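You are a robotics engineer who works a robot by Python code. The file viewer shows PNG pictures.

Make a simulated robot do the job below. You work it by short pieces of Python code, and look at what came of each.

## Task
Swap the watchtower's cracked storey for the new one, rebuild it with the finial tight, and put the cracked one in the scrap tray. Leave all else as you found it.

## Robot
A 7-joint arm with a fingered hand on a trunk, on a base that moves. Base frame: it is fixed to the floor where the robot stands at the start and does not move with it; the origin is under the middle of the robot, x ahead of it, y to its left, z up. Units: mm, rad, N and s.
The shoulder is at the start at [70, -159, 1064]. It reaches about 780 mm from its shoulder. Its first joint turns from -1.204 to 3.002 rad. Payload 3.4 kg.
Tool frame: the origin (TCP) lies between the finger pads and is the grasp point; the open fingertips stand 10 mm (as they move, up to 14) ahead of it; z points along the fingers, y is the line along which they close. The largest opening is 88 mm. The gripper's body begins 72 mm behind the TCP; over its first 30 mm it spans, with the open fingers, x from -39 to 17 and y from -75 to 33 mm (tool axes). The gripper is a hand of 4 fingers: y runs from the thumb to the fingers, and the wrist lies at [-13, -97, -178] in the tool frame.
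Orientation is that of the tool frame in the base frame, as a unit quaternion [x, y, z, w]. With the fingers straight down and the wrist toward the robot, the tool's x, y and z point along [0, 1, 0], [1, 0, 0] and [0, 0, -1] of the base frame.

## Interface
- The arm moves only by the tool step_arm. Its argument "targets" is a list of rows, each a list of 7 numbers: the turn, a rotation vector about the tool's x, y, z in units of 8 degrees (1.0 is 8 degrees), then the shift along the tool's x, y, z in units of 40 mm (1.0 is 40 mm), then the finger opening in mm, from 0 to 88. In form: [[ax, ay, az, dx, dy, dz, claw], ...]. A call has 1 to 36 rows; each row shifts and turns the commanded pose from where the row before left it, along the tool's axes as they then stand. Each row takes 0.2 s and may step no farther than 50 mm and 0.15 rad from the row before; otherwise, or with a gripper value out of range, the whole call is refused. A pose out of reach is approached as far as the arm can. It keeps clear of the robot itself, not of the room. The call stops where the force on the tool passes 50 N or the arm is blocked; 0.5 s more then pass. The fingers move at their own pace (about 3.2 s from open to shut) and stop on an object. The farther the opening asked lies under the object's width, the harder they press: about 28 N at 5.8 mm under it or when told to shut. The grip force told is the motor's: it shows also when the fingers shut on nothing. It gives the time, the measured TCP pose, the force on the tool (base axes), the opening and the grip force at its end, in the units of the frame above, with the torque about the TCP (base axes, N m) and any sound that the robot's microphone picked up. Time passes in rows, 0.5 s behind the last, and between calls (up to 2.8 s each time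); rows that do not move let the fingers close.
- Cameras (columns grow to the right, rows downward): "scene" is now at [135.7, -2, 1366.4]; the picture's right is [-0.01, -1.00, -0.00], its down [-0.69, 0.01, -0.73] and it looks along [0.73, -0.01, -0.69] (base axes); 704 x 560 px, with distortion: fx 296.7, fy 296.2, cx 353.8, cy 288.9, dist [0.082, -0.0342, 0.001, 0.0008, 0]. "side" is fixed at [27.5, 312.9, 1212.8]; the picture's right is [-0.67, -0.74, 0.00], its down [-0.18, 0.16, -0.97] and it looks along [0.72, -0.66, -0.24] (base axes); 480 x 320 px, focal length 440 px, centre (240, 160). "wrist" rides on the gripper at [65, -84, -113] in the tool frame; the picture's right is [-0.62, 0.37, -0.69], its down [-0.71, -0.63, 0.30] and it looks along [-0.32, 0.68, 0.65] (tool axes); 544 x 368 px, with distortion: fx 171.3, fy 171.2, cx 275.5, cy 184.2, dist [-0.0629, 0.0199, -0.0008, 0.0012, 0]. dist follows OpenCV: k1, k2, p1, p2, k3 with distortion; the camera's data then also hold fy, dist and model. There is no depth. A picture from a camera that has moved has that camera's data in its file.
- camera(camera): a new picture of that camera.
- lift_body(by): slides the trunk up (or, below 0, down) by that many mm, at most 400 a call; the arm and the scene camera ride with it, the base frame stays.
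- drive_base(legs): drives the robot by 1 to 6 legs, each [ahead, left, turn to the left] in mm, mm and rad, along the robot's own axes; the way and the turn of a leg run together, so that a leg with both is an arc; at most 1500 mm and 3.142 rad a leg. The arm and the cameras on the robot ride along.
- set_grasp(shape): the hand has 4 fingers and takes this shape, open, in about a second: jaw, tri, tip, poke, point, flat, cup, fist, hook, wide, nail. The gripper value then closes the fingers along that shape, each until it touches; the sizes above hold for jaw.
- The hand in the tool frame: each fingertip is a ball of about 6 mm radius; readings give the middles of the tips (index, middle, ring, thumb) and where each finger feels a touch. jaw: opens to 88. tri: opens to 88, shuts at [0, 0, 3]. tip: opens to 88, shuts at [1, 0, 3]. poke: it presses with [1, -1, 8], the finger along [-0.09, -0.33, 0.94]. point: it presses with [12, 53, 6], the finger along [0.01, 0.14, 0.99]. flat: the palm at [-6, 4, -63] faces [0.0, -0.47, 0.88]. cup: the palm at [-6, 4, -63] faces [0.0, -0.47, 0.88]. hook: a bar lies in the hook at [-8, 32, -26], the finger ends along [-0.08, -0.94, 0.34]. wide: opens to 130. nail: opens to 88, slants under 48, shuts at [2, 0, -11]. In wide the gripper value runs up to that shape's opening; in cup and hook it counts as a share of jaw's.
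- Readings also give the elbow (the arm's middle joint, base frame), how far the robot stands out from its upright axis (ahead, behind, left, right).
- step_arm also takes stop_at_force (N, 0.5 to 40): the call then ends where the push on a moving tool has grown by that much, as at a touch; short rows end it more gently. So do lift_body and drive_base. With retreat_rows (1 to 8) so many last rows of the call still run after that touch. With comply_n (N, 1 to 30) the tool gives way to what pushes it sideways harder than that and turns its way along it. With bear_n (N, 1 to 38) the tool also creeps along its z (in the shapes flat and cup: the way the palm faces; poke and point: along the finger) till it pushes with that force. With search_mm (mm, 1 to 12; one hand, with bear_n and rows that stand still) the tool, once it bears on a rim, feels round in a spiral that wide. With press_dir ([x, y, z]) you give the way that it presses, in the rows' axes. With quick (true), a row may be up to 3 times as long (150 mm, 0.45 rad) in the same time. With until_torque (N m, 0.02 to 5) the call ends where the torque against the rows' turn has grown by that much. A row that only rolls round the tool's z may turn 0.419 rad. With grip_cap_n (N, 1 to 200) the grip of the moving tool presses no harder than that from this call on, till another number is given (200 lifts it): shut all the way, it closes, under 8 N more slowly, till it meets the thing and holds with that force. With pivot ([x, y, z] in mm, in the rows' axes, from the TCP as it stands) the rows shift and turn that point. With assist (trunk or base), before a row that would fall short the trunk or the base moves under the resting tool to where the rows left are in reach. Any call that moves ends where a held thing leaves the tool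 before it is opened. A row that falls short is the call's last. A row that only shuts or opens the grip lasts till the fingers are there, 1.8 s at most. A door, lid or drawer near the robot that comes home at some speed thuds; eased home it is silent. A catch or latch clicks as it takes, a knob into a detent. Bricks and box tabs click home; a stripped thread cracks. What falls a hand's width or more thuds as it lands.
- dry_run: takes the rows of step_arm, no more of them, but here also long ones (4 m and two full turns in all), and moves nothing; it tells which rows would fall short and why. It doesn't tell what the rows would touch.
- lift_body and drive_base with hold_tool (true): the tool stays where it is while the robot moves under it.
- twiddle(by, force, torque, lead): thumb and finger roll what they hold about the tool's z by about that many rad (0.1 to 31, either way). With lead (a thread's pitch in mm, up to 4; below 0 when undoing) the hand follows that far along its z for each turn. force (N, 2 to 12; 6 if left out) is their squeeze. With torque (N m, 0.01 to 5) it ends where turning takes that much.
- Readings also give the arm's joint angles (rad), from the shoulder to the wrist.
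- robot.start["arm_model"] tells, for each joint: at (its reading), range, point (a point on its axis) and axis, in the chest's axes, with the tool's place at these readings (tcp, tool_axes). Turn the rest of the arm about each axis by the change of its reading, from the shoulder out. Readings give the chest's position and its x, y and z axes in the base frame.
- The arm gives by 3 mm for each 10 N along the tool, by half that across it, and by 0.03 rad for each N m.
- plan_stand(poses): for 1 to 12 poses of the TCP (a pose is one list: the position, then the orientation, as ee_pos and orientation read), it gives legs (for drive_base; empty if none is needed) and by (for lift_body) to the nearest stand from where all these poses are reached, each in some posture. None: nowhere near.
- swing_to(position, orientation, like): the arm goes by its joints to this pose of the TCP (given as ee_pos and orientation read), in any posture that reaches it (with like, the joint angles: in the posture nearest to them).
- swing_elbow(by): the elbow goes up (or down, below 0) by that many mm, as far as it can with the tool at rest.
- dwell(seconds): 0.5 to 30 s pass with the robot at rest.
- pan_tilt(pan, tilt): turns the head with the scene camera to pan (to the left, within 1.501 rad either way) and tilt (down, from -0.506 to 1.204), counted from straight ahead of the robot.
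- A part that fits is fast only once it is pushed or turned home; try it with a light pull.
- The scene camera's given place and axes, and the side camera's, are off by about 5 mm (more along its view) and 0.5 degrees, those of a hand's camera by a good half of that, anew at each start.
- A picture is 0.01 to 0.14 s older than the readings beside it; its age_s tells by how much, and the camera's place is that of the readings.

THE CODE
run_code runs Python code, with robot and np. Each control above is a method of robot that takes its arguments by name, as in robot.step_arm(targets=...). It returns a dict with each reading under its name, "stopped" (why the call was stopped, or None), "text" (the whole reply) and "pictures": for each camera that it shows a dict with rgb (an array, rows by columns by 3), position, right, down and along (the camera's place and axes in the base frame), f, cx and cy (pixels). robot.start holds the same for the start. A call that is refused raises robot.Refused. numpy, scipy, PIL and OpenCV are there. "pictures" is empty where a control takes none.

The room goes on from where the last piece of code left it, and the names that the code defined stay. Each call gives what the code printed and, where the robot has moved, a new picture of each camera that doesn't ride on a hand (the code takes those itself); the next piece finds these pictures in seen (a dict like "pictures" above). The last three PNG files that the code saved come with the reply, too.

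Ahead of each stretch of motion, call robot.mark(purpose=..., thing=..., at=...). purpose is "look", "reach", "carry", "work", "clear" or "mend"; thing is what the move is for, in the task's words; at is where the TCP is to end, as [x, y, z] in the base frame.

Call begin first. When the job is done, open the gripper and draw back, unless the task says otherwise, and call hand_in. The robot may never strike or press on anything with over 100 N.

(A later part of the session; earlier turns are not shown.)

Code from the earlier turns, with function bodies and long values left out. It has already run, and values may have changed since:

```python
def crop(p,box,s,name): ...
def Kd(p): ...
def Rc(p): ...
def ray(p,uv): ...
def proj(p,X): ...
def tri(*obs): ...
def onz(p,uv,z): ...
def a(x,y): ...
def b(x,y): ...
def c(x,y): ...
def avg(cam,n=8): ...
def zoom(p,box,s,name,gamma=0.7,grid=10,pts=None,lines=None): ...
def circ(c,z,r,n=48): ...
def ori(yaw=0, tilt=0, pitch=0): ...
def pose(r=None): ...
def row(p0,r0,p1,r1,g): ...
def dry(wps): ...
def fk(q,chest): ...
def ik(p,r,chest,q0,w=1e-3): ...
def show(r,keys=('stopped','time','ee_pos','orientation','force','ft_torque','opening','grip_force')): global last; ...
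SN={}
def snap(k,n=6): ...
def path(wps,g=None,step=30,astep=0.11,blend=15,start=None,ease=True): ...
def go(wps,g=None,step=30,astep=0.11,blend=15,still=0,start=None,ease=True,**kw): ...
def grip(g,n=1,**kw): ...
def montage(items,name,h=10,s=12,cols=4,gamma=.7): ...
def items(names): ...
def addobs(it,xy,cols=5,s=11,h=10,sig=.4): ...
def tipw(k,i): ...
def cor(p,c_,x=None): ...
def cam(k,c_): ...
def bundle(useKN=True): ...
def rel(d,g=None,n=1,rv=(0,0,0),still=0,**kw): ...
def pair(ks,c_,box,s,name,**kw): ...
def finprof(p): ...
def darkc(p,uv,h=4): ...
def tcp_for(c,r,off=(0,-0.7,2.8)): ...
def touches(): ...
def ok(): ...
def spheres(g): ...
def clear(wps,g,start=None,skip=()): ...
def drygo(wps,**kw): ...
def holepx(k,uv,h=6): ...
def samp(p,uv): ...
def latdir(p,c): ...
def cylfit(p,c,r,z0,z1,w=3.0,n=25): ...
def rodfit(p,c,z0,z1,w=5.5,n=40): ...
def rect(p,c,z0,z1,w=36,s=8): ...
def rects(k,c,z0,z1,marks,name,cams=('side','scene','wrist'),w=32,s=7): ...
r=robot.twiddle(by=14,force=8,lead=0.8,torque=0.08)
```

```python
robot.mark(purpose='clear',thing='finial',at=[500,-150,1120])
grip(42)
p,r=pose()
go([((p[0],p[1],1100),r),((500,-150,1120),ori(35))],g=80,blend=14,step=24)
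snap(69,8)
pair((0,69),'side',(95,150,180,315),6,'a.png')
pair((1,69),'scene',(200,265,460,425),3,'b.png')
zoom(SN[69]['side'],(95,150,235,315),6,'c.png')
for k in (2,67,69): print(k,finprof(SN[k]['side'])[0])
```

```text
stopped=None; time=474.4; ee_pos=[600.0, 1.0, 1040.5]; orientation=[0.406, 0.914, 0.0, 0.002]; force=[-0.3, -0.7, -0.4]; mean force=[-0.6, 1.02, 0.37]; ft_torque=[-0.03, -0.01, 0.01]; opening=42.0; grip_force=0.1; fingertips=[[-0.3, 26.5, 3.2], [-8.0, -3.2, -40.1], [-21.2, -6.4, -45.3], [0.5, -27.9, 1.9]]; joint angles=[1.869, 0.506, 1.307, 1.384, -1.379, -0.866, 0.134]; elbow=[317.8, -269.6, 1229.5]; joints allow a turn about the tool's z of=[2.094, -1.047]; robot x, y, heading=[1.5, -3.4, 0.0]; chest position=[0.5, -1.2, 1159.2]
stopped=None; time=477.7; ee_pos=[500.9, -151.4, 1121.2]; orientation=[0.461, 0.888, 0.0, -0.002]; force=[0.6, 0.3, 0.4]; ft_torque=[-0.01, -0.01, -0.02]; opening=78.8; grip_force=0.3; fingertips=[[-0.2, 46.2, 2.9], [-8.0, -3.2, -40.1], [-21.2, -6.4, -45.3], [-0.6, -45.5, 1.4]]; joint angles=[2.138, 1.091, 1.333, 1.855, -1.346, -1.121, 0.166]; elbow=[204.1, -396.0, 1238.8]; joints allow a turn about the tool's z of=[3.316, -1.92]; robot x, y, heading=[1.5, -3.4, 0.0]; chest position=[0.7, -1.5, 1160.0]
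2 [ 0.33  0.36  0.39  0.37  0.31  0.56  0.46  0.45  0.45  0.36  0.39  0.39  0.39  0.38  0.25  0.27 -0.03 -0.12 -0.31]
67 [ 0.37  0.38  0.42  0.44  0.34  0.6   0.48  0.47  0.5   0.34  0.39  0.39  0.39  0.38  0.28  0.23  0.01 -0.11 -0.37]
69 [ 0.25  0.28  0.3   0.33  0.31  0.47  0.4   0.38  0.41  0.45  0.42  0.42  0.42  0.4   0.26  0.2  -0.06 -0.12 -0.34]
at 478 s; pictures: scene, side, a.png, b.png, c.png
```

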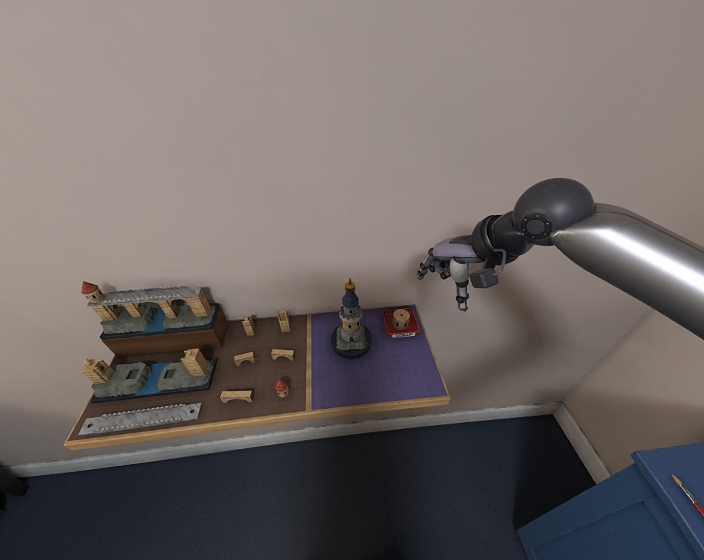

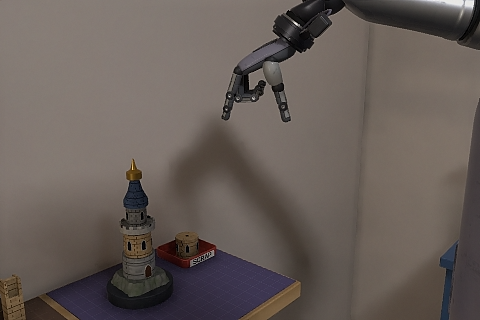

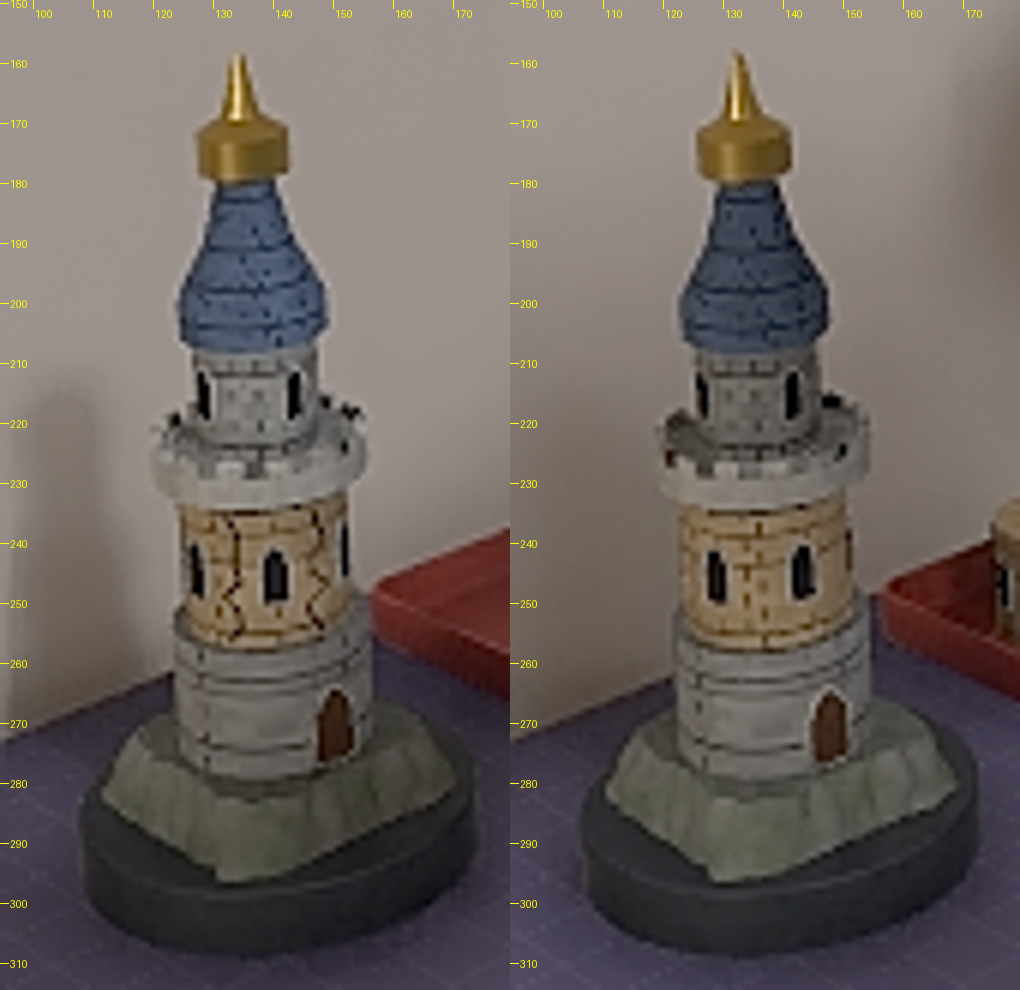

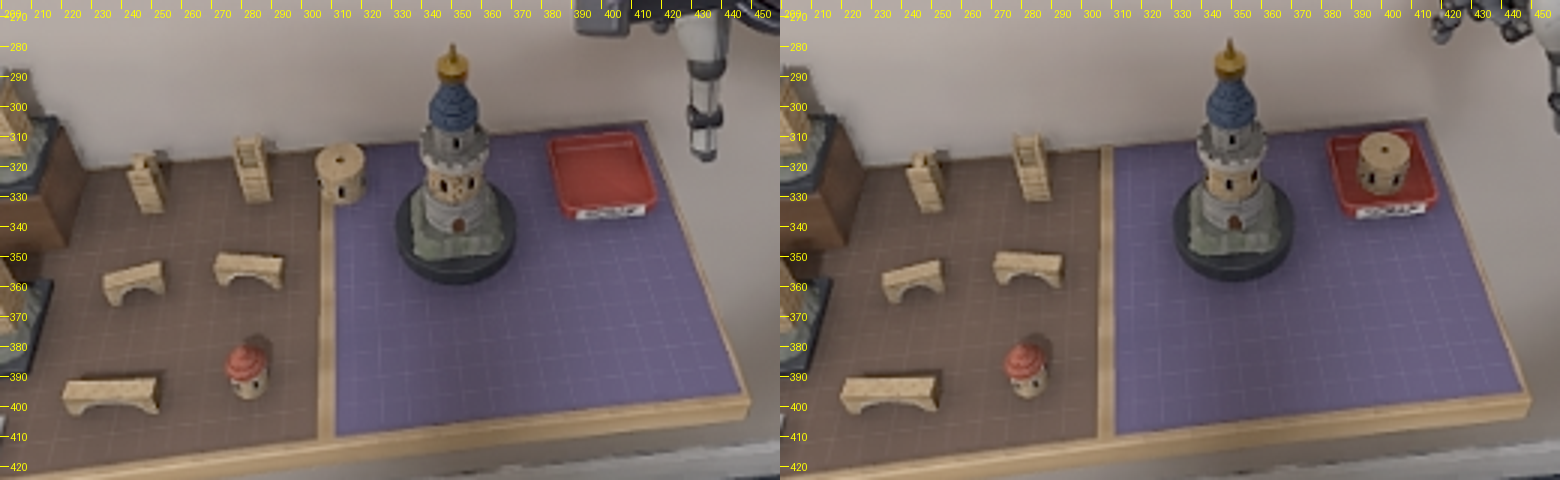

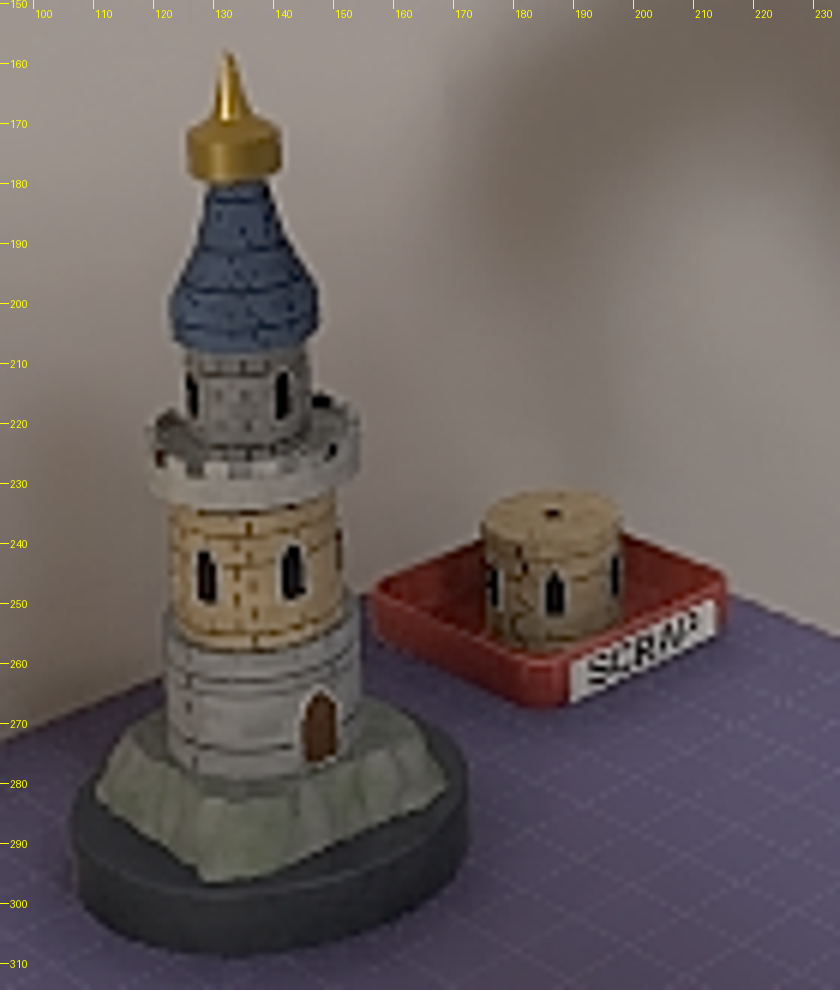

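Request:
hand_in()

```text
Handed in.
```

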